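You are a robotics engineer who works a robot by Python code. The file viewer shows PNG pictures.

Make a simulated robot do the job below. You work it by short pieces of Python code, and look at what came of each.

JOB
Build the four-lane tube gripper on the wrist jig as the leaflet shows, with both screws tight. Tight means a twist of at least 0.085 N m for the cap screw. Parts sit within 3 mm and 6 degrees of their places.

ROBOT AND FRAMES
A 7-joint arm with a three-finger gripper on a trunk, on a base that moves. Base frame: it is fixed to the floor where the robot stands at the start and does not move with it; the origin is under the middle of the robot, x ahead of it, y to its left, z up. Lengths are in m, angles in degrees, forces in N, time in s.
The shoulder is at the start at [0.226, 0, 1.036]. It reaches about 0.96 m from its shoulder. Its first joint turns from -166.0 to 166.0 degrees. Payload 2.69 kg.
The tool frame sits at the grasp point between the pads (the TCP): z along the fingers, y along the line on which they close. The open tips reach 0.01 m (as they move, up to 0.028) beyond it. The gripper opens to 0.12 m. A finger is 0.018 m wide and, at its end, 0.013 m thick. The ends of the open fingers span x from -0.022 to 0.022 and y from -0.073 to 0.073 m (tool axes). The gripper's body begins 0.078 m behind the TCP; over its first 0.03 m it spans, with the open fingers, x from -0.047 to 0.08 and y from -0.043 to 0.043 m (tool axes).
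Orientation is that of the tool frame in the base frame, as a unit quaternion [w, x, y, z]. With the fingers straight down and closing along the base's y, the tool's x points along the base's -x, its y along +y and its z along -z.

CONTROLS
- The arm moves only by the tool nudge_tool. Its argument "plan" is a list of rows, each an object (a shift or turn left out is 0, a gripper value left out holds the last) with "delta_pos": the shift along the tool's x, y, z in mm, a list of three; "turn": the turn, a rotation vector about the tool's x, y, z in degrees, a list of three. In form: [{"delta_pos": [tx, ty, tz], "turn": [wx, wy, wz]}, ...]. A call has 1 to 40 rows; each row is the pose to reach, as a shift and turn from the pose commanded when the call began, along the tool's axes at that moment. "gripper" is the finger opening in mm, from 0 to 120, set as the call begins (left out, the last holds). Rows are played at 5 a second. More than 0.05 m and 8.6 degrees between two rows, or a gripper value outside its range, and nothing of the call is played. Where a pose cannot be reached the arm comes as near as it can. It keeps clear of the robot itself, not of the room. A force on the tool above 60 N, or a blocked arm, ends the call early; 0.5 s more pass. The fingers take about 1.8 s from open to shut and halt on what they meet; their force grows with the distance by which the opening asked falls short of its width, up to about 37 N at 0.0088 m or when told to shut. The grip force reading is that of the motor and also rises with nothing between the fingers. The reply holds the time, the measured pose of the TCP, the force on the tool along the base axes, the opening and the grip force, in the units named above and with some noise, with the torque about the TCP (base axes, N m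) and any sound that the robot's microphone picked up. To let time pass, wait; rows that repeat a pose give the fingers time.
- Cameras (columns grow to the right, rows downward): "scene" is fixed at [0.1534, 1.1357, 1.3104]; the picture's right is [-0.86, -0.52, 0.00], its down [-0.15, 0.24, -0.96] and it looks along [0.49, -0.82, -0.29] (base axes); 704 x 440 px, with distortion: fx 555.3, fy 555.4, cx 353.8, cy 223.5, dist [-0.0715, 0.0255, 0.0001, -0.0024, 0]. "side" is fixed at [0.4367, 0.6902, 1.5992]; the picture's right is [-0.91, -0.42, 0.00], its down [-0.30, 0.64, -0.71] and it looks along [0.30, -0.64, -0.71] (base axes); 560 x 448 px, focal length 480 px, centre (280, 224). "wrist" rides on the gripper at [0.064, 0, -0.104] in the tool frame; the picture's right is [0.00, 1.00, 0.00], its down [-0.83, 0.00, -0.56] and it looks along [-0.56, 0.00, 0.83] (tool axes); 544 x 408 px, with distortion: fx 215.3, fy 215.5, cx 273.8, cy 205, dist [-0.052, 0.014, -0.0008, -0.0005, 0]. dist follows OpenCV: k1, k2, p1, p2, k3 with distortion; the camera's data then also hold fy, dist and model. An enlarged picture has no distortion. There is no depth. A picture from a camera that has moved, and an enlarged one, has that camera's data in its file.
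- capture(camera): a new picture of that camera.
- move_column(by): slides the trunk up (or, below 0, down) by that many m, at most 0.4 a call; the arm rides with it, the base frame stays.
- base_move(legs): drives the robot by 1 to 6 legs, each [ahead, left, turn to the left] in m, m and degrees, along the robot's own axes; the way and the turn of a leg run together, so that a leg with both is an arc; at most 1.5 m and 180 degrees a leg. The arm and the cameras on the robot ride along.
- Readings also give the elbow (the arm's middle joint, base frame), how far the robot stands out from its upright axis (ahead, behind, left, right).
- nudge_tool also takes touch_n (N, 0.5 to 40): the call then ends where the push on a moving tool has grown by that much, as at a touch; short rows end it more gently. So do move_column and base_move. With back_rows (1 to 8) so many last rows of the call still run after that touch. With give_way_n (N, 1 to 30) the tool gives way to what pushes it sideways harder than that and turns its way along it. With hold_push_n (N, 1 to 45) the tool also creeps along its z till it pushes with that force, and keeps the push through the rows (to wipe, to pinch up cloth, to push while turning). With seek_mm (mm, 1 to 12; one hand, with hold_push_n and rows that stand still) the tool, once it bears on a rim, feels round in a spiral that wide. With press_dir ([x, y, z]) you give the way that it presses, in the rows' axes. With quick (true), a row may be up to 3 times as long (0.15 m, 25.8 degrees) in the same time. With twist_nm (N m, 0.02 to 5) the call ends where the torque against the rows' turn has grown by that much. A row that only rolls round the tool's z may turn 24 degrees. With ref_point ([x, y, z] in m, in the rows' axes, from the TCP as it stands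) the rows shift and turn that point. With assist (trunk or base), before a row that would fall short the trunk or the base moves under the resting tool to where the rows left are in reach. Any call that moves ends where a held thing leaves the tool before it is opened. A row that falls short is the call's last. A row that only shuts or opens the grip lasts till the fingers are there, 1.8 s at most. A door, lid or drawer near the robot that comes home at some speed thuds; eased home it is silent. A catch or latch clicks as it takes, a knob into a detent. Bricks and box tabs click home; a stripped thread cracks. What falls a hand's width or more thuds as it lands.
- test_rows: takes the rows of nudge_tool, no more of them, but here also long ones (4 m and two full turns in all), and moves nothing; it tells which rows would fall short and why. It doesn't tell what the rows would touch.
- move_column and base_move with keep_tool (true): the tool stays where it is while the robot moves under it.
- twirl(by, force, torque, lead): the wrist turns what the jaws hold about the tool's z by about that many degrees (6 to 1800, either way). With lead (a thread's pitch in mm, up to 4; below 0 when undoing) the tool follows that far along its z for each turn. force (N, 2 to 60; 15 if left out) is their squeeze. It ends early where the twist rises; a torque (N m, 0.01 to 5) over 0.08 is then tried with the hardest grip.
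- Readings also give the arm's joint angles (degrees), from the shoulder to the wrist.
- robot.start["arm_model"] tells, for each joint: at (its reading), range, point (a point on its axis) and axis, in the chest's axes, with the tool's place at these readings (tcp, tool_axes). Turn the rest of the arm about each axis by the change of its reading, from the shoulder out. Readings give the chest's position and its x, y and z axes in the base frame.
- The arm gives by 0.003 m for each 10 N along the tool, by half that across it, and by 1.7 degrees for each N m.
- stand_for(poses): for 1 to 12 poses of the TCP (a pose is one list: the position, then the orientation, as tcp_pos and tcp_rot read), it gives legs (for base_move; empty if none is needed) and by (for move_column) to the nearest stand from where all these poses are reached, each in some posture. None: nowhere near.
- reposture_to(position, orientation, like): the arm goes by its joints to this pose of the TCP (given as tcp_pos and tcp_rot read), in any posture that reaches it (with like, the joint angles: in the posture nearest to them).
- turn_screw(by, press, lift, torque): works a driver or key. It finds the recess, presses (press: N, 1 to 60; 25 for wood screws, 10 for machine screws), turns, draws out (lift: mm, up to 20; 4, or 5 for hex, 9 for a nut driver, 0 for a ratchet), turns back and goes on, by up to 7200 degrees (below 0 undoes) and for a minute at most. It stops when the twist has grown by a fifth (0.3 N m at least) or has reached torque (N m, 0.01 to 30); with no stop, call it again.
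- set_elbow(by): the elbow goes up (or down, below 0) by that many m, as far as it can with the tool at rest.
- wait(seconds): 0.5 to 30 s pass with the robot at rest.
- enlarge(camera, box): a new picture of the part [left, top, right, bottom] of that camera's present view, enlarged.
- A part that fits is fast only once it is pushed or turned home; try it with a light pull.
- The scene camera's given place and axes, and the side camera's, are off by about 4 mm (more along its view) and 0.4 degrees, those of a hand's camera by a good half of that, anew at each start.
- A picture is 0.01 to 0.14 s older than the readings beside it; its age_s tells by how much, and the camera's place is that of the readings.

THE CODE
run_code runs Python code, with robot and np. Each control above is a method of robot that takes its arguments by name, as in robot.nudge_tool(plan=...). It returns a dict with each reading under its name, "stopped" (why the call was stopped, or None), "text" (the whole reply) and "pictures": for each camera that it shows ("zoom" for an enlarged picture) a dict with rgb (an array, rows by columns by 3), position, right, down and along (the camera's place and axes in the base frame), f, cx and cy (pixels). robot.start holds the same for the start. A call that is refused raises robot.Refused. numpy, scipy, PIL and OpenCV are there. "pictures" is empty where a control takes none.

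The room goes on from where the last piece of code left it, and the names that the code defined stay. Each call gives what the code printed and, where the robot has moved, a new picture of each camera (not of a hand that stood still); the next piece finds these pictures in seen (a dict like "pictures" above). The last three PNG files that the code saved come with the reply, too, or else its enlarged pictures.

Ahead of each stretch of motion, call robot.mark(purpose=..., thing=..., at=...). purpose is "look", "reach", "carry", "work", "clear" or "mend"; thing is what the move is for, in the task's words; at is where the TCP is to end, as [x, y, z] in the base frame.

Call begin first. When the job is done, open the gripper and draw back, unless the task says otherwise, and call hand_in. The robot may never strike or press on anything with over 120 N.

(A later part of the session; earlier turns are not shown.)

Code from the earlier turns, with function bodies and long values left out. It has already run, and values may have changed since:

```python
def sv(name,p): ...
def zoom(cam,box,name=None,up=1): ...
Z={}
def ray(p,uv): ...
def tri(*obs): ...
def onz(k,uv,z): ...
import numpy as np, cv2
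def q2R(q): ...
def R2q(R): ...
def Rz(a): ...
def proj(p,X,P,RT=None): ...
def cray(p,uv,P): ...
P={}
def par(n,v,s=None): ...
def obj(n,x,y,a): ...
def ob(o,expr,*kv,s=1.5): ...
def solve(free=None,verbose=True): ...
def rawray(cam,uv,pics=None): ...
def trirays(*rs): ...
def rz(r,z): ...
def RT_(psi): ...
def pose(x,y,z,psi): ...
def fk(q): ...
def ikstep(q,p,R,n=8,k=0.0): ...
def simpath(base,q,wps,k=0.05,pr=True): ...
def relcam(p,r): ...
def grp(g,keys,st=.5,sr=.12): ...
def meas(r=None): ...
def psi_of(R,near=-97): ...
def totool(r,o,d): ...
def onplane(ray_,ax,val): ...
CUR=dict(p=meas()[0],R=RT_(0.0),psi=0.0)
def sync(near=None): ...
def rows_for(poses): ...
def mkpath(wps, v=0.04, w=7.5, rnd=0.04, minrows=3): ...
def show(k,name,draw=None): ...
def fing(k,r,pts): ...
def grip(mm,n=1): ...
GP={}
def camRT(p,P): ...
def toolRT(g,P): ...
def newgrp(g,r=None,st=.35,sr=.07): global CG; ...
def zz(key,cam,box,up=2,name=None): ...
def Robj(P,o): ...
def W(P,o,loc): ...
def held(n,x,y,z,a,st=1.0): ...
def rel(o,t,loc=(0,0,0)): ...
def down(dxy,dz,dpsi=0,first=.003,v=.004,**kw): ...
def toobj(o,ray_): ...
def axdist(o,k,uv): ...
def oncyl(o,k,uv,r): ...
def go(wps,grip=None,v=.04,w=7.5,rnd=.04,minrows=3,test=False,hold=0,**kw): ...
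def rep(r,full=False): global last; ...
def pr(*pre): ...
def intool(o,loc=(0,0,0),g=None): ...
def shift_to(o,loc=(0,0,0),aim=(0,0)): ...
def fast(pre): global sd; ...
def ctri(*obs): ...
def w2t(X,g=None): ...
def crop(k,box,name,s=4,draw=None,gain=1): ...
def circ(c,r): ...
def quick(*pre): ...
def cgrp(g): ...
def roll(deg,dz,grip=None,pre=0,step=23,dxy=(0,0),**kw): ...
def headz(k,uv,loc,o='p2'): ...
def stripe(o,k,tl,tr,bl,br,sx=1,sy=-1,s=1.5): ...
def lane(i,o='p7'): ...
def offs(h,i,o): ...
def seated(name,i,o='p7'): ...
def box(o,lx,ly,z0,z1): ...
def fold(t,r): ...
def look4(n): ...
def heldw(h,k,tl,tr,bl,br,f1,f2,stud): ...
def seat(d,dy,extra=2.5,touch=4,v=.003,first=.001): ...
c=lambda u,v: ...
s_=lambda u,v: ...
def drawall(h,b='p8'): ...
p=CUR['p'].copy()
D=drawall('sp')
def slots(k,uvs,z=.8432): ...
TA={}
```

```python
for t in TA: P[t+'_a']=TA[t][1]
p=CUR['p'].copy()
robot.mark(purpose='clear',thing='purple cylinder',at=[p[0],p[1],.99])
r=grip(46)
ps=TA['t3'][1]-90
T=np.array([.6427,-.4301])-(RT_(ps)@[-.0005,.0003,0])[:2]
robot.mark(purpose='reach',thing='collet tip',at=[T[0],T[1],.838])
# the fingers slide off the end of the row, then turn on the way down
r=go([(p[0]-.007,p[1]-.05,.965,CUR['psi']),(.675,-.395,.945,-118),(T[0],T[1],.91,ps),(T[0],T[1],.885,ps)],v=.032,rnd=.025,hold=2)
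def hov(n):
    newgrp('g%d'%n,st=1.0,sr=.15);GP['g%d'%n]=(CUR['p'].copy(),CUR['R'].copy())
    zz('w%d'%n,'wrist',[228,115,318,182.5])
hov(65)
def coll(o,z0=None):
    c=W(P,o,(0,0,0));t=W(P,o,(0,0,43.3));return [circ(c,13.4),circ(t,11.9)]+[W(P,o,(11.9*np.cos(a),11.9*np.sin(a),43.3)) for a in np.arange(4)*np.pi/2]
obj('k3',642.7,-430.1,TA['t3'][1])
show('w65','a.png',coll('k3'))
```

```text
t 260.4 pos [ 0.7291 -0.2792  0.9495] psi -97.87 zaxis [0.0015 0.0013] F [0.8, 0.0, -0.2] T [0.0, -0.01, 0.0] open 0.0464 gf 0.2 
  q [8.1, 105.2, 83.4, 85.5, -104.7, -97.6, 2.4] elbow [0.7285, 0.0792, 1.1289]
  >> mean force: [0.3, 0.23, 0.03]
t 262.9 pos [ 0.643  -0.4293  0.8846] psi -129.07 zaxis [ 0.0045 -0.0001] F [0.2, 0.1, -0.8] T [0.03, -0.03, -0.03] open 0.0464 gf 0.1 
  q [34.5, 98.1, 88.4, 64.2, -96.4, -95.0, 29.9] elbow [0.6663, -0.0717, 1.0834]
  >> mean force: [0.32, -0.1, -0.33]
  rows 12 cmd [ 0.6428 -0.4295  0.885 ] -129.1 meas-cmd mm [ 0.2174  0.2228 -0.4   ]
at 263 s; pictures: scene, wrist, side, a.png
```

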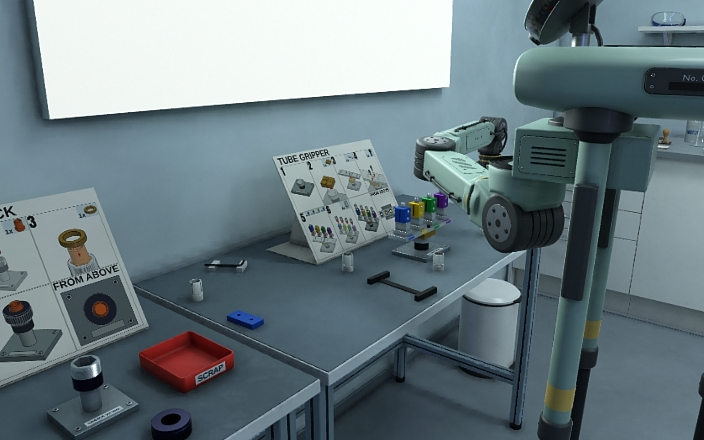

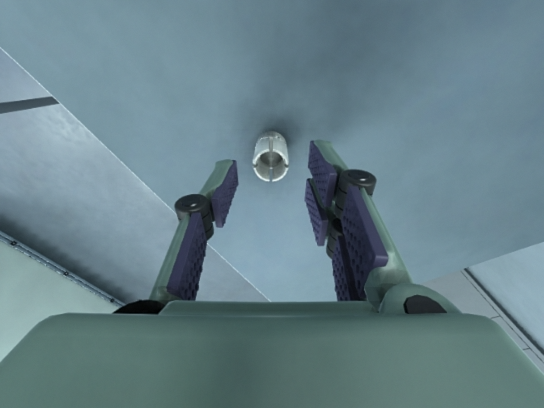

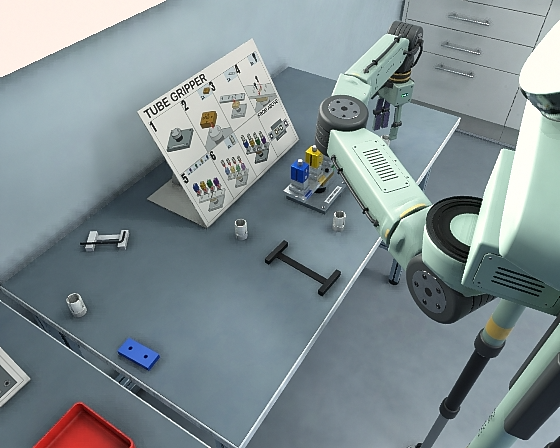

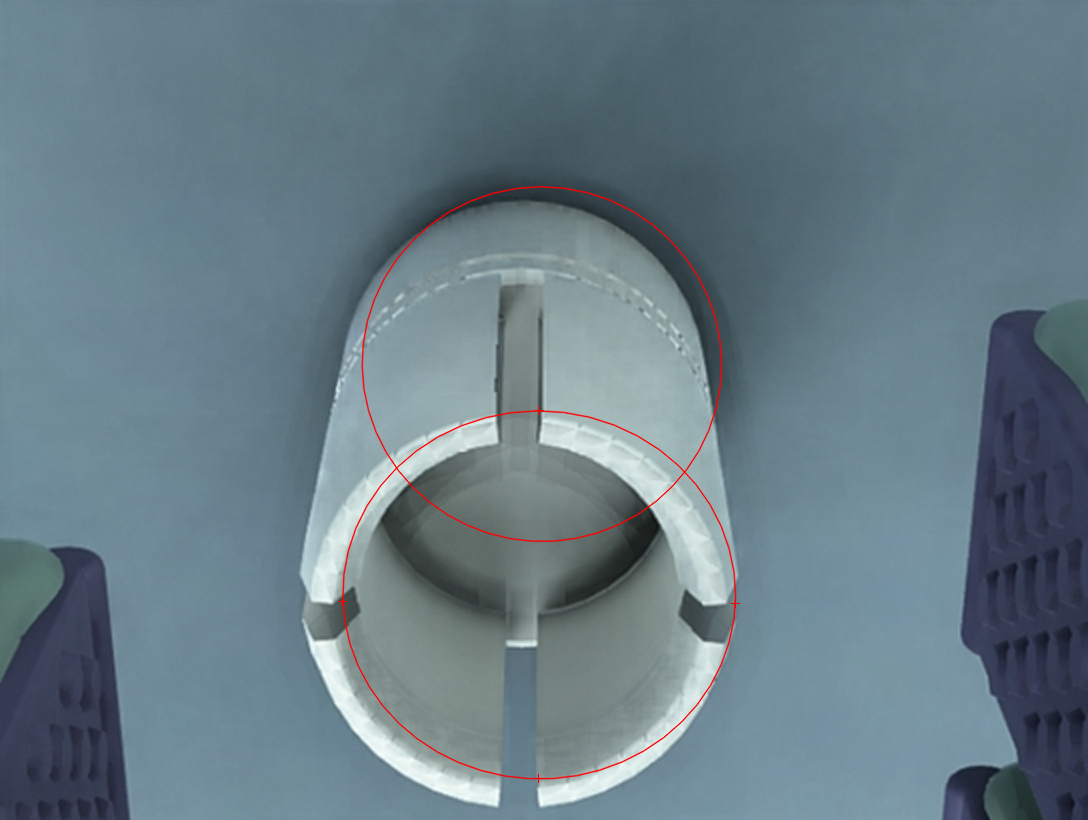

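```python
def aimcoll(k,uvs):
    c,a=slots(k,uvs);t=w2t(c);tp,tR=toolRT(CG,P)
    d=tR@np.array([t[0]+.5,t[1]-.3,0])*1e-3;da=(a-CUR['psi']+45)%90-45
    print('in tool',t,'shift',d*1e3,'dyaw',da);return d,da
d,da=aimcoll('w65',[(519,429),(323,621),(519,797),(714,623)])
p=CUR['p'].copy()
r=go([(p[0]+d[0],p[1]+d[1],.868,CUR['psi']+da),(p[0]+d[0],p[1]+d[1],.838,CUR['psi']+da)],v=.016,rnd=.01)
r=grip(15)
cgrp('g66');zz('w66','wrist',[215,135,330,221.25],name='a.png')
```

```text
w65 centre [ 640.9 -430.3  843.2] r [12.  11.9 12.  11.9] yaw -39.2 [  50.7  141.  -129.2  -39.4]
in tool [-1.7935 -0.9142 41.8   ] shift [-1.758  -0.2379  0.    ] dyaw -0.11963900461944377
t 264.5 pos [ 0.6413 -0.4302  0.8379] psi -129.07 zaxis [ 0.0045 -0.0001] F [-0.3, -0.3, 0.5] T [0.01, -0.02, 0.02] open 0.0464 gf 0.1 
  q [34.0, 95.0, 90.9, 65.9, -94.7, -91.2, 29.0] elbow [0.6662, -0.0669, 1.0623]
  rows 6 cmd [ 0.641  -0.4298  0.838 ] -129.22 meas-cmd mm [ 0.2755 -0.4393 -0.1   ]
t 265.7 pos [ 0.6413 -0.4302  0.8379] psi -128.92 zaxis [0.0002 0.0089] F [-0.3, 0.0, 0.3] T [-0.01, 0.02, -0.02] open 0.026 gf 36.2 
  q [34.4, 94.9, 90.9, 65.2, -94.9, -91.7, 29.4] elbow [0.6669, -0.0723, 1.0618]
  >> mean force: [-0.32, -0.1, 0.0]
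at 266 s; pictures: scene, wrist, side, a.png
```

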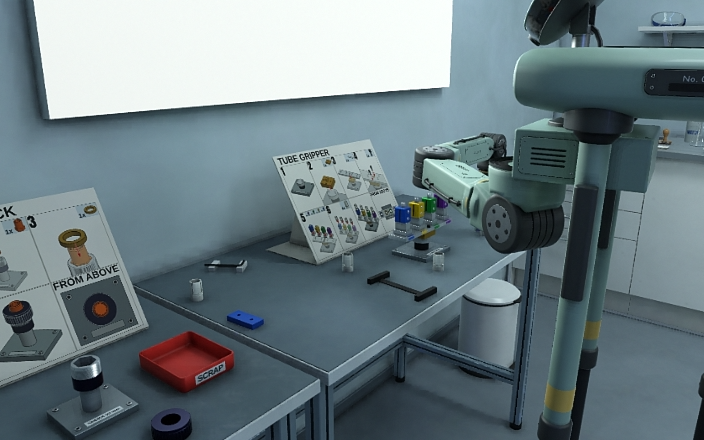

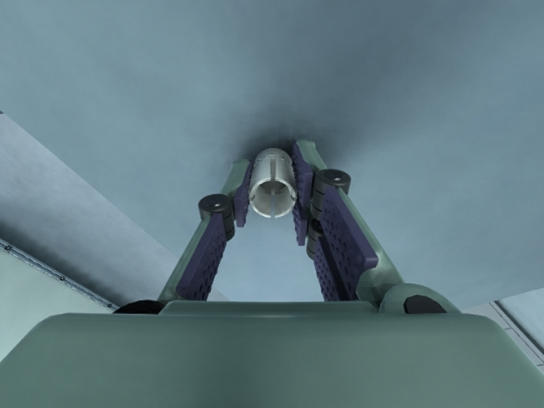

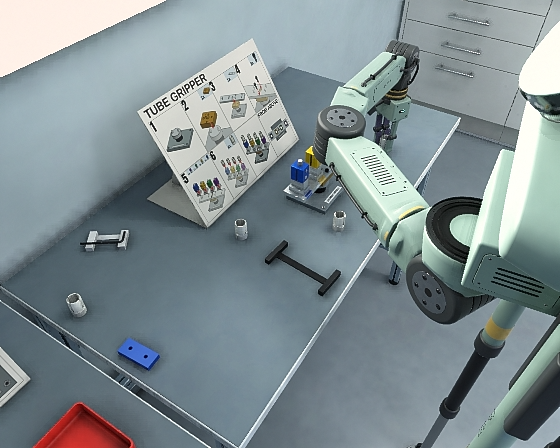

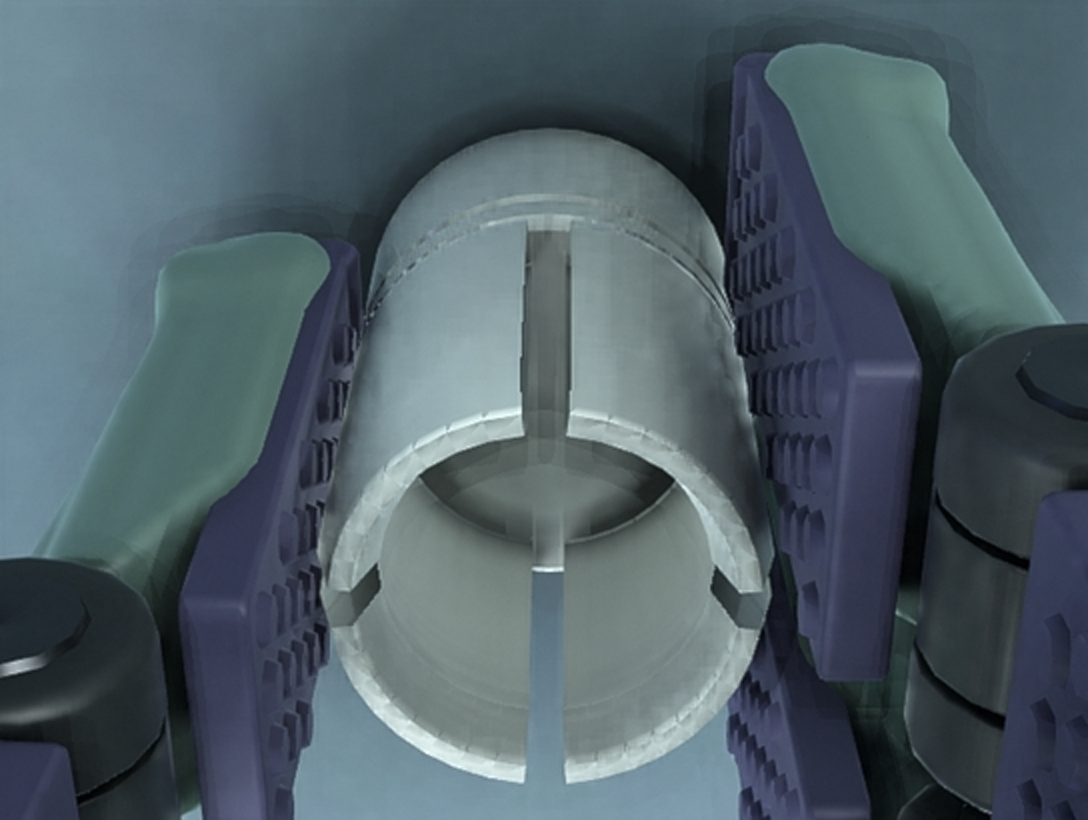

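```python
c,a=slots('w66',[(545,423),(341,608),(545,773),(750,610)]);print(w2t(c))
ps=-97.8
def stud(i,b='p8'): return W(P,b,(P['lx%d'%i],0,P['rH']+P['cH']+.5))
S=stud(3);print(S)
T=S-RT_(ps)@[-.0003,.0003,0]+[0.0001,-.0007,0]
robot.mark(purpose='carry',thing='collet tip',at=[T[0],T[1],.986])
p=CUR['p'].copy()
r=go([(p[0],p[1],.875,CUR['psi']),(.675,-.385,1.0,-113),(T[0],T[1],1.028,ps),(T[0],T[1],1.0015,ps)],v=.032,rnd=.02,hold=3)
def lookc(n):
    newgrp('g%d'%n,st=.8,sr=.15);GP['g%d'%n]=(CUR['p'].copy(),CUR['R'].copy())
    zz('w%d'%n,'wrist',[215,120,330,206.25]);zz('x%d'%n,'wrist',[215,135,330,221.25]);zz('v%d'%n,'wrist',[185,20,365,215]);zz('c%d'%n,'scene',[365,165,482,238]);zz('s%d'%n,'side',[272,100,365,174.4])
lookc(67)
show('w67','a.png');show('v67','b.png',drawall(None));show('s67','c.png',drawall(None))
```

```text
w66 centre [ 641.1 -430.6  843.2] r [12.  11.9 11.9 11.9] yaw -39.2 [  50.9  140.9 -129.2  -39.5]
[-0.6399  0.5696 -5.2   ]
[ 0.7289 -0.2802  0.9592]
t 269.0 pos [ 0.7292 -0.2803  1.0026] psi -97.86 zaxis [0.0045 0.0039] F [0.5, 1.4, 0.7] T [0.02, 0.02, 0.02] open 0.026 gf 36.1 
  q [9.5, 108.8, 80.3, 81.0, -107.3, -102.2, 3.8] elbow [0.7193, 0.0703, 1.153]
  >> mean force: [0.2, 0.32, -0.41]
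  rows 16 cmd [ 0.7287 -0.2806  1.0015] -97.8 meas-cmd mm [0.4839 0.2822 1.1   ]
at 269 s; pictures: scene, wrist, side, a.png, b.png, c.png
```

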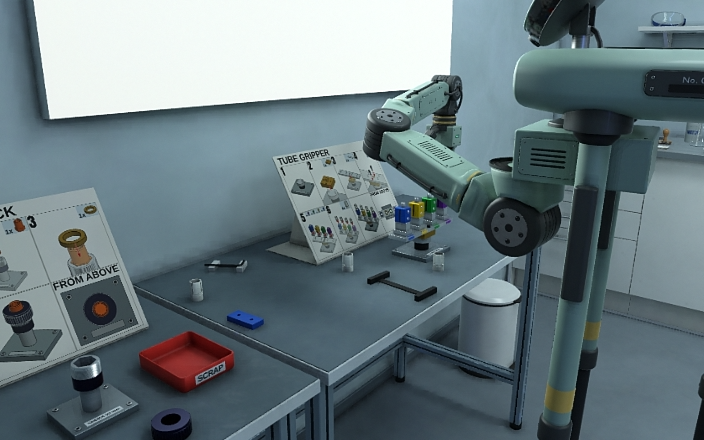

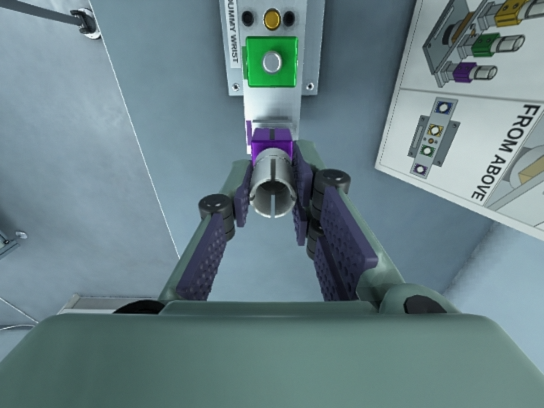

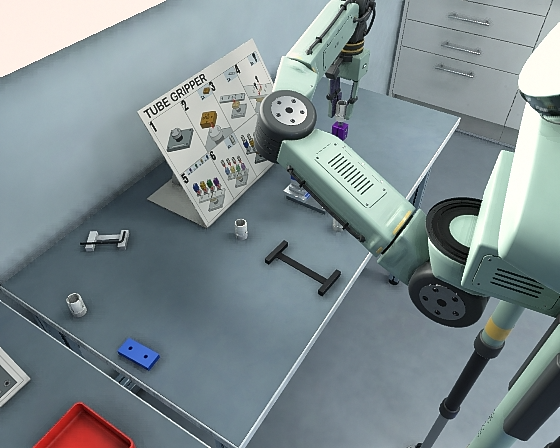

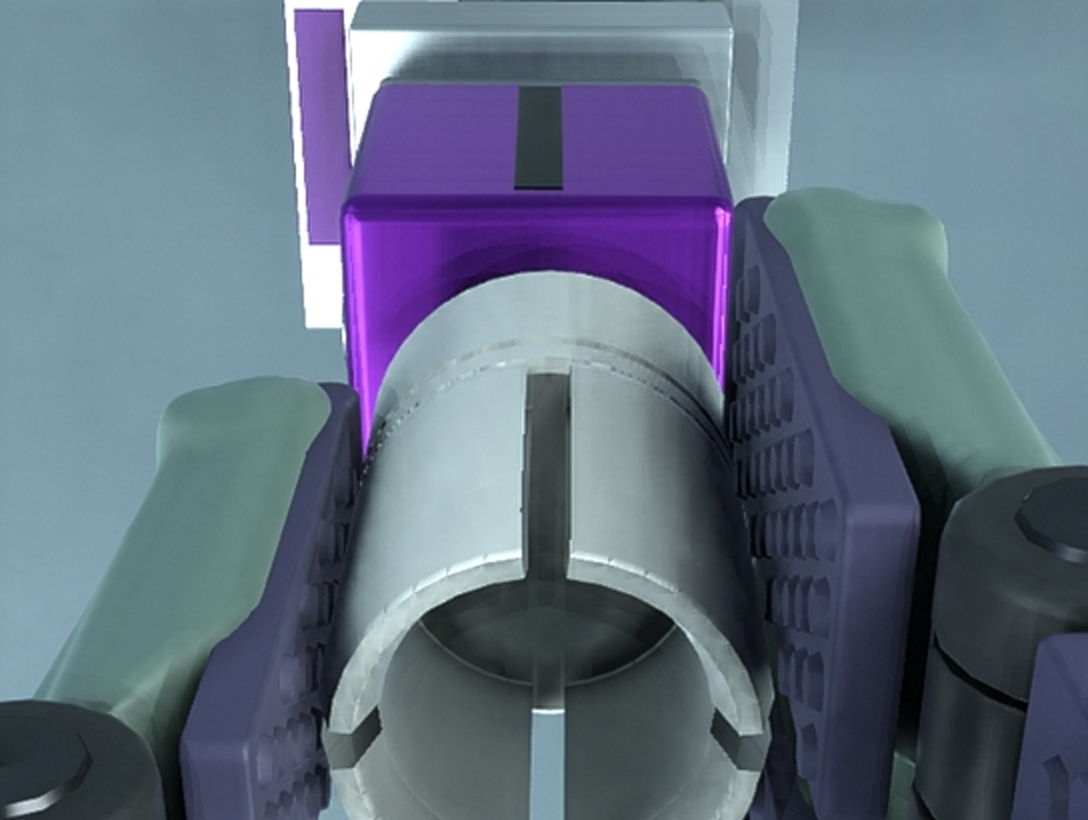

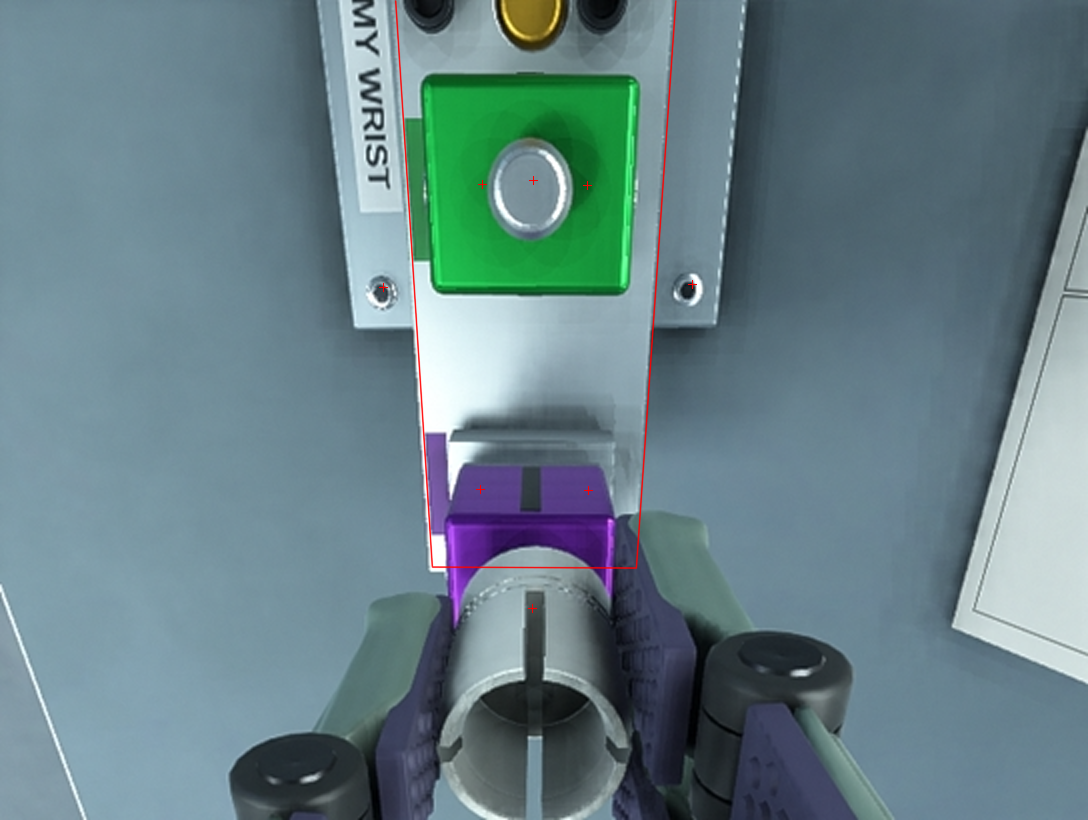

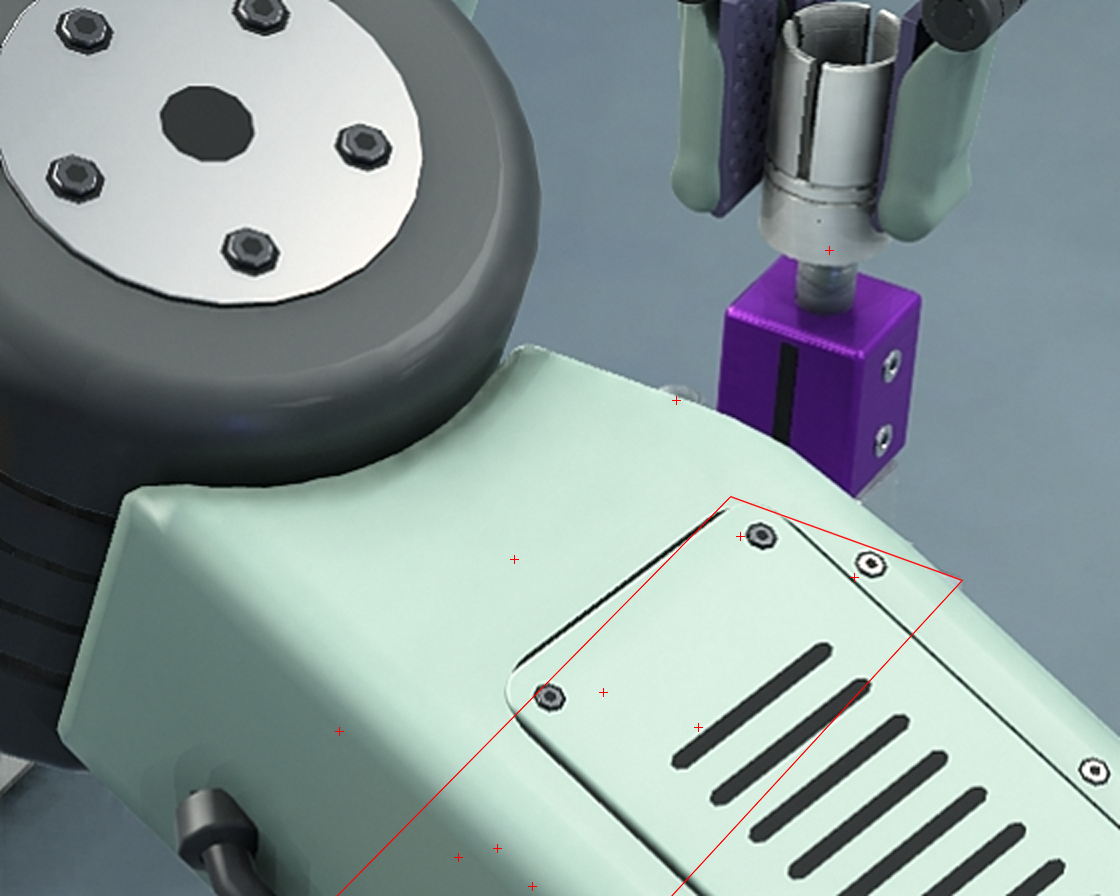

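```python
def seatobj(n,i,b='p8'):
    L=lane(i,b);par(n+'_x',L[0]*1e3,.4);par(n+'_y',L[1]*1e3,.4);par(n+'_a',P[b+'_a']-90,.5);par(n+'_z',L[2]*1e3-P['tz']+.55,.15)
seatobj('q3',3);seatobj('q2',2)
stripe('q3','w67',(514,189),(563,189),(518,87),(561,87),sx=-1)
ob('q3','(fL,-fW,fH)',('w67',(351,29)));ob('q3','(-fL,-fW,fH)',('w67',(732,28)))
stripe('q3','s67',(782,342),(799,346),None,None)
ob('q2','(0,0,cH)',('v67',(530,188)),s=2)
ob('jig','((jL-jS),-(jW-jS),jSz)',('v67',(381,292)));ob('jig','((jL-jS),(jW-jS),jSz)',('v67',(687,288)))
quick('q3_','q2_','g67_')
def coff(q,intl=(-.64,.57,38.0)):
    tp,tR=toolRT(CG,P);B=tp+tR@np.array(intl)*1e-3
    d=(B-W(P,q,(0,0,72)))*1e3
    print('stud in tool',w2t(W(P,q,(0,0,P['cH']))),'collet bottom minus seat',d,'yaw',psi_of(tR,CUR['psi'])-P[q+'_a']-90);return d,B,tp,tR
d,B,tp,tR=coff('q3')
D=[circ(B,13.4),circ(B+[0,0,.0433],11.9),circ(W(P,'q3',(0,0,72)),5.6),circ(W(P,'q3',(0,0,83.4)),5.6)]+box('q3',16,14,72,72)[:1]
show('w67','a.png',D);crop('s67',(660,0,1000,400),'b.png',3,D);show('c67','c.png',D)
```

```text
rms 0.42789586029617765
g67_t0=0.40(0.23)  g67_r0=0.15(0.09)  g67_t1=0.64(0.29)  g67_r1=-0.15(0.09)  g67_t2=0.23(0.59)  g67_r2=-0.05(0.13)  q3_x=728.94(0.18)  q3_y=-280.60(0.21)  q3_a=-187.59(0.29)  q3_z=75.86(0.14)  q2_x=737.51(0.27)  q2_y=-217.83(0.27)  q2_a=-187.84(0.50)  q2_z=75.86(0.15)
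stud in tool [-0.8029 -0.1829 42.4526] collet bottom minus seat [ 0.7567  0.0469 15.8774] yaw -0.26229349141611635
at 269 s; pictures: a.png, b.png, c.png
```

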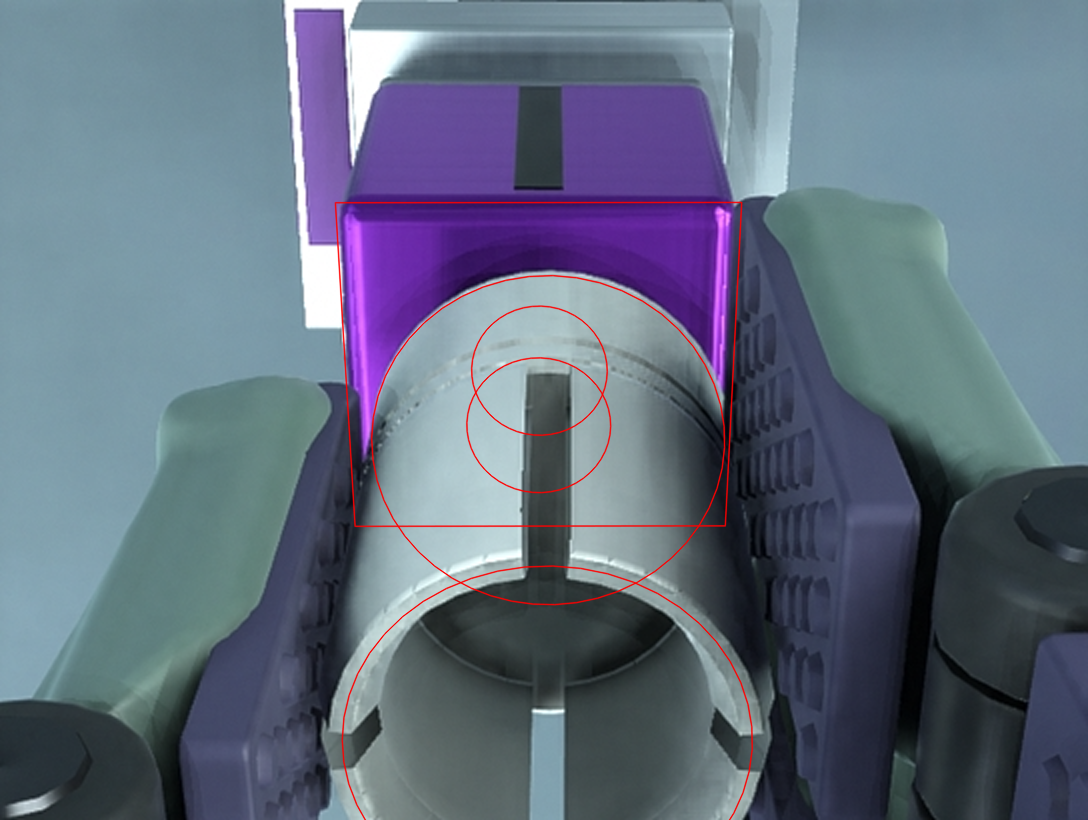

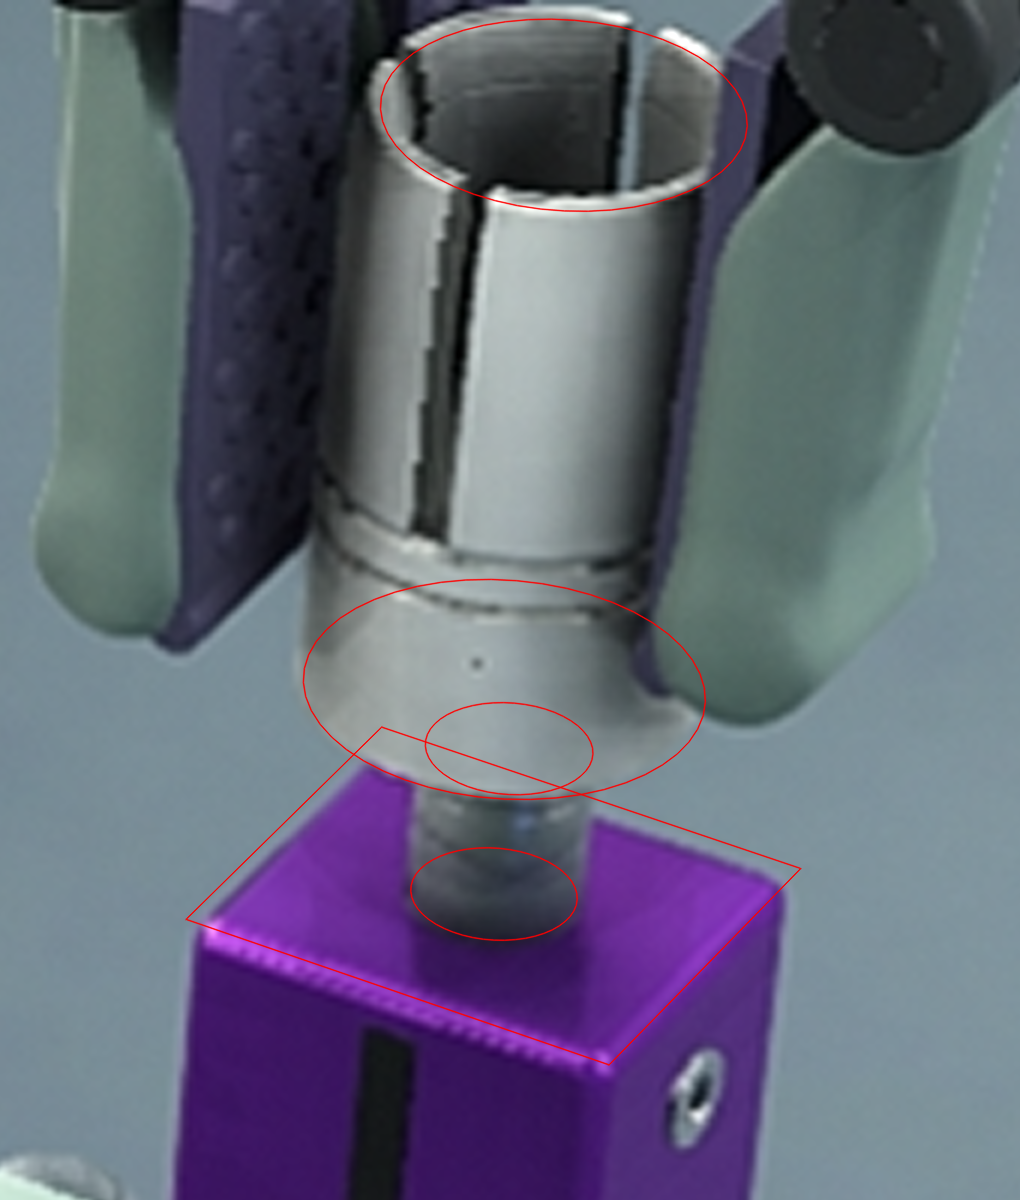

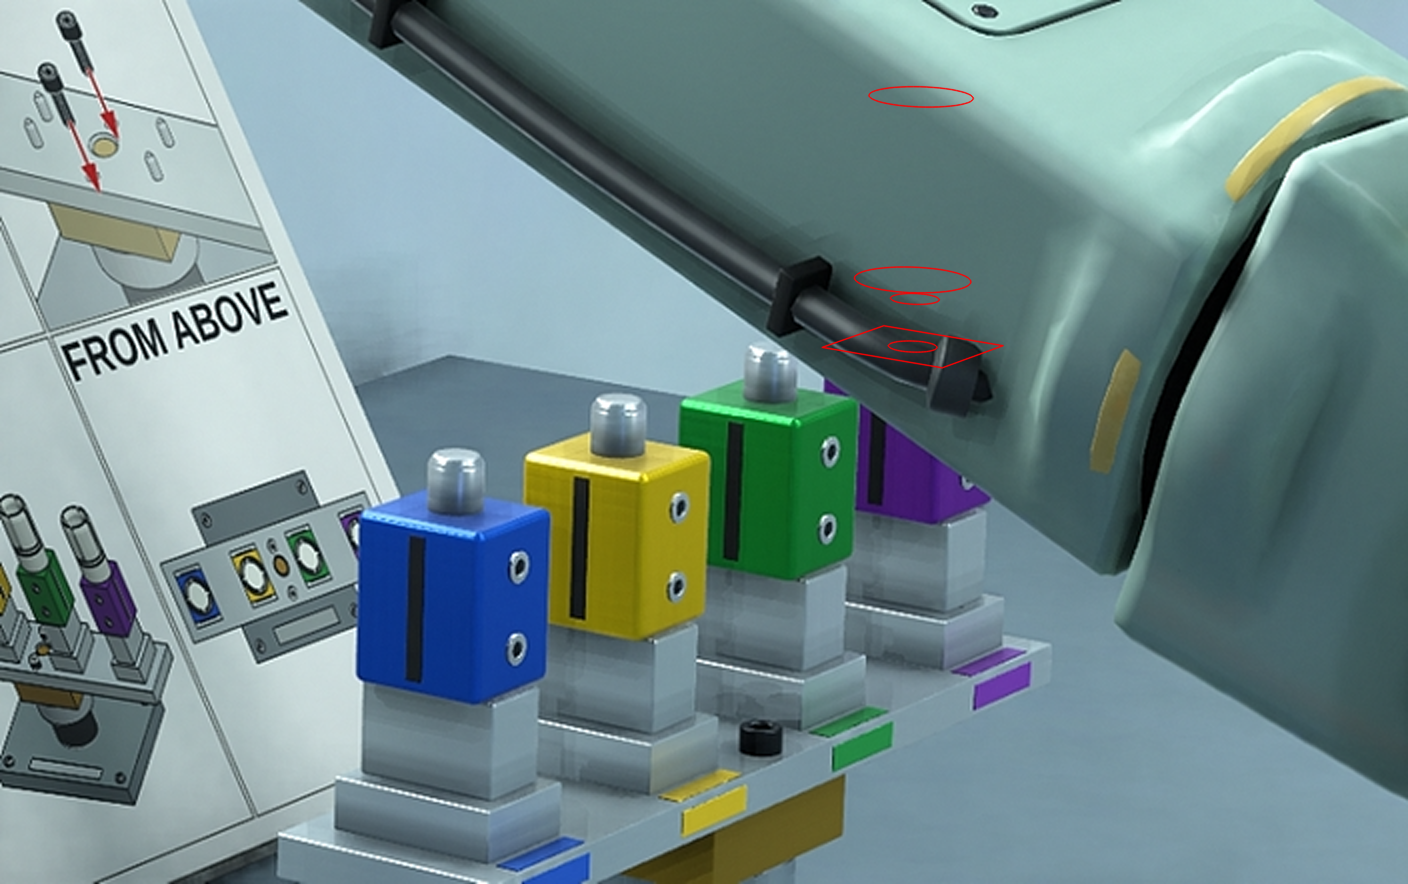

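```python
d[2]+=.3
r=seat(d,0,extra=2.8,touch=5,first=.002)
lookc(68)
D=[circ(W(P,'q3',(0,0,72)),13.4),circ(W(P,'q3',(0,0,72+43.3)),11.9)]
show('x68','a.png');crop('s68',(660,0,1000,400),'b.png',3,D);show('c68','c.png',drawall(None))
```

```text
t 271.5 pos [ 0.7271 -0.2818  0.9849] psi -97.87 zaxis [0.0015 0.0013] F [0.6, 0.9, 0.8] T [-0.06, 0.06, -0.04] open 0.026 gf 35.9 
  q [9.2, 107.3, 80.7, 82.5, -106.2, -101.2, 3.1] elbow [0.7233, 0.0702, 1.1425]
  >> heard: snap
  >> stopped in row 9: the force on the tool changed by as much as was asked; the commanded pose now lies on the row's line, as far along as the tool got
  rows 9 cmd [ 0.728  -0.2806  0.9849] -97.8 meas-cmd mm [-0.8594 -1.1708  0.0062]
travel 17.69999999999994 expected 16.177410956943504
at 271 s; pictures: scene, wrist, side, a.png, b.png, c.png
```

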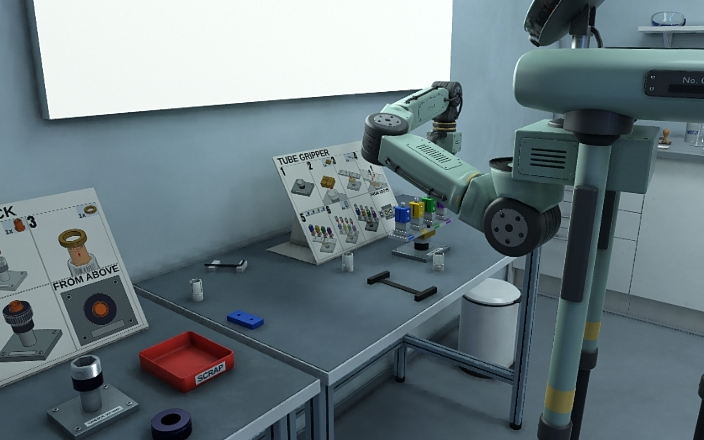

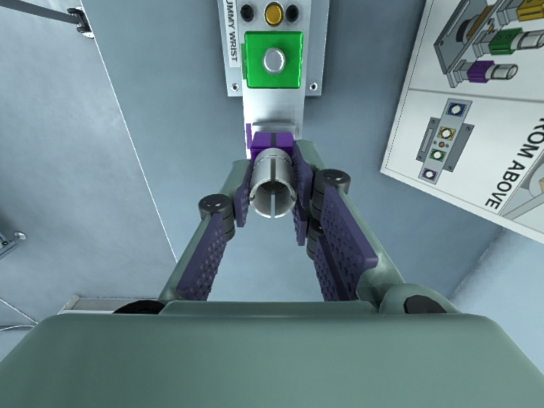

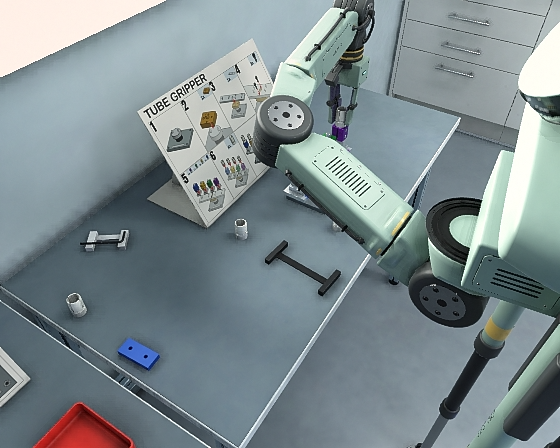

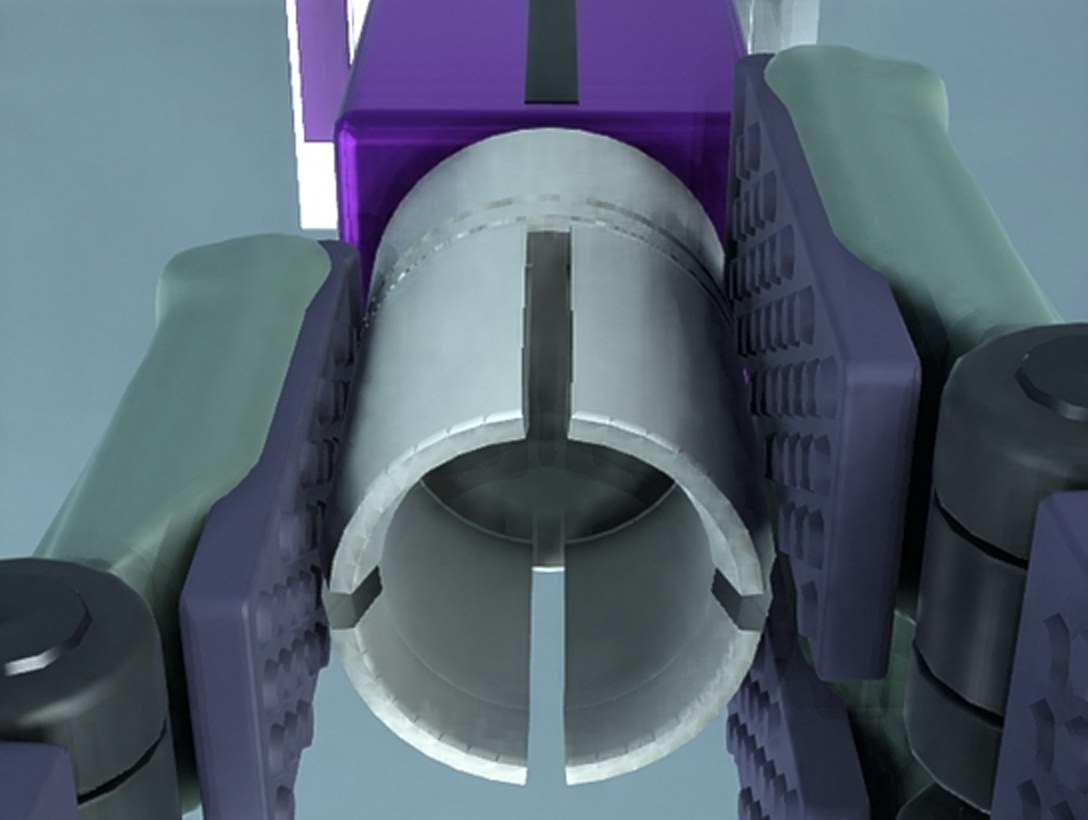

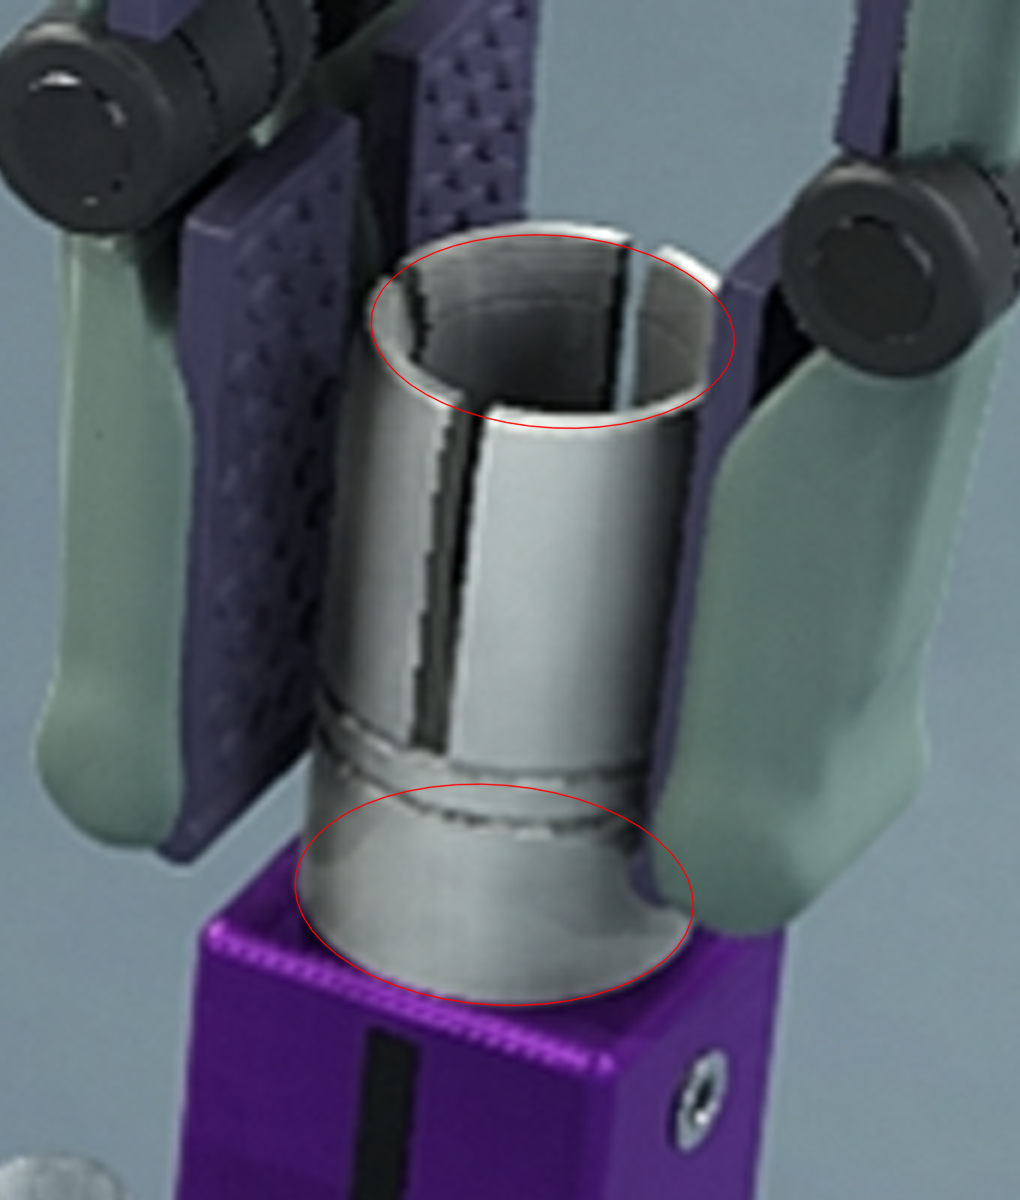

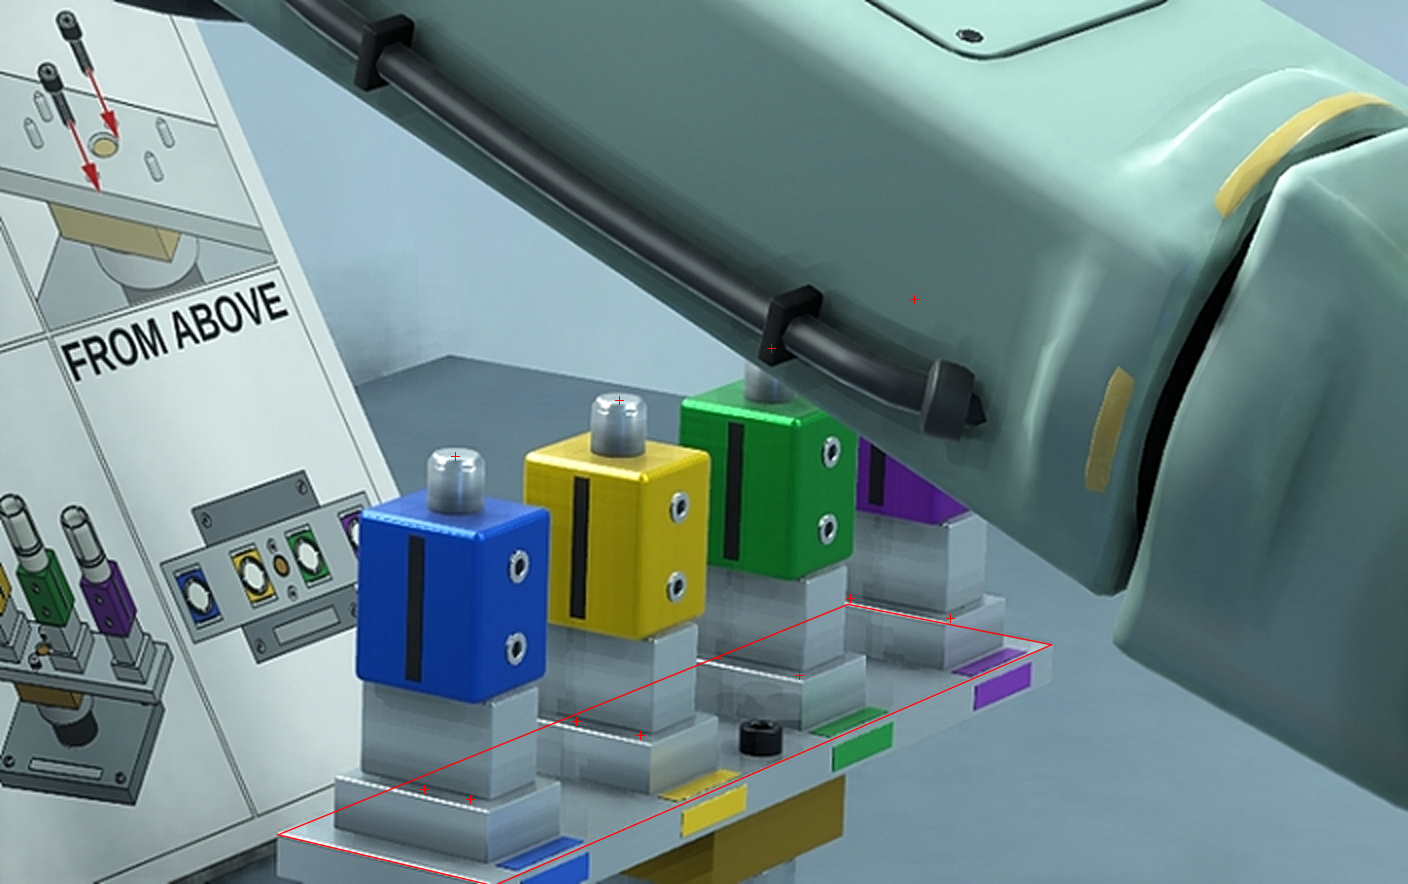

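```python
for t,n in(('t1','k1'),('t2','k2'),('t4','k4')): obj(n,(P[t+'_x']+TA[t][0][0]*1e3)/2,(P[t+'_y']+TA[t][0][1]*1e3)/2,TA[t][1])
zz('c69','scene',[335,225,452,298]);show('c69','a.png',coll('k2')+coll('k1'))
zz('c69b','scene',[140,255,257,328]);show('c69b','b.png',coll('k4'))
```

```text
at 271 s; pictures: a.png, b.png
```

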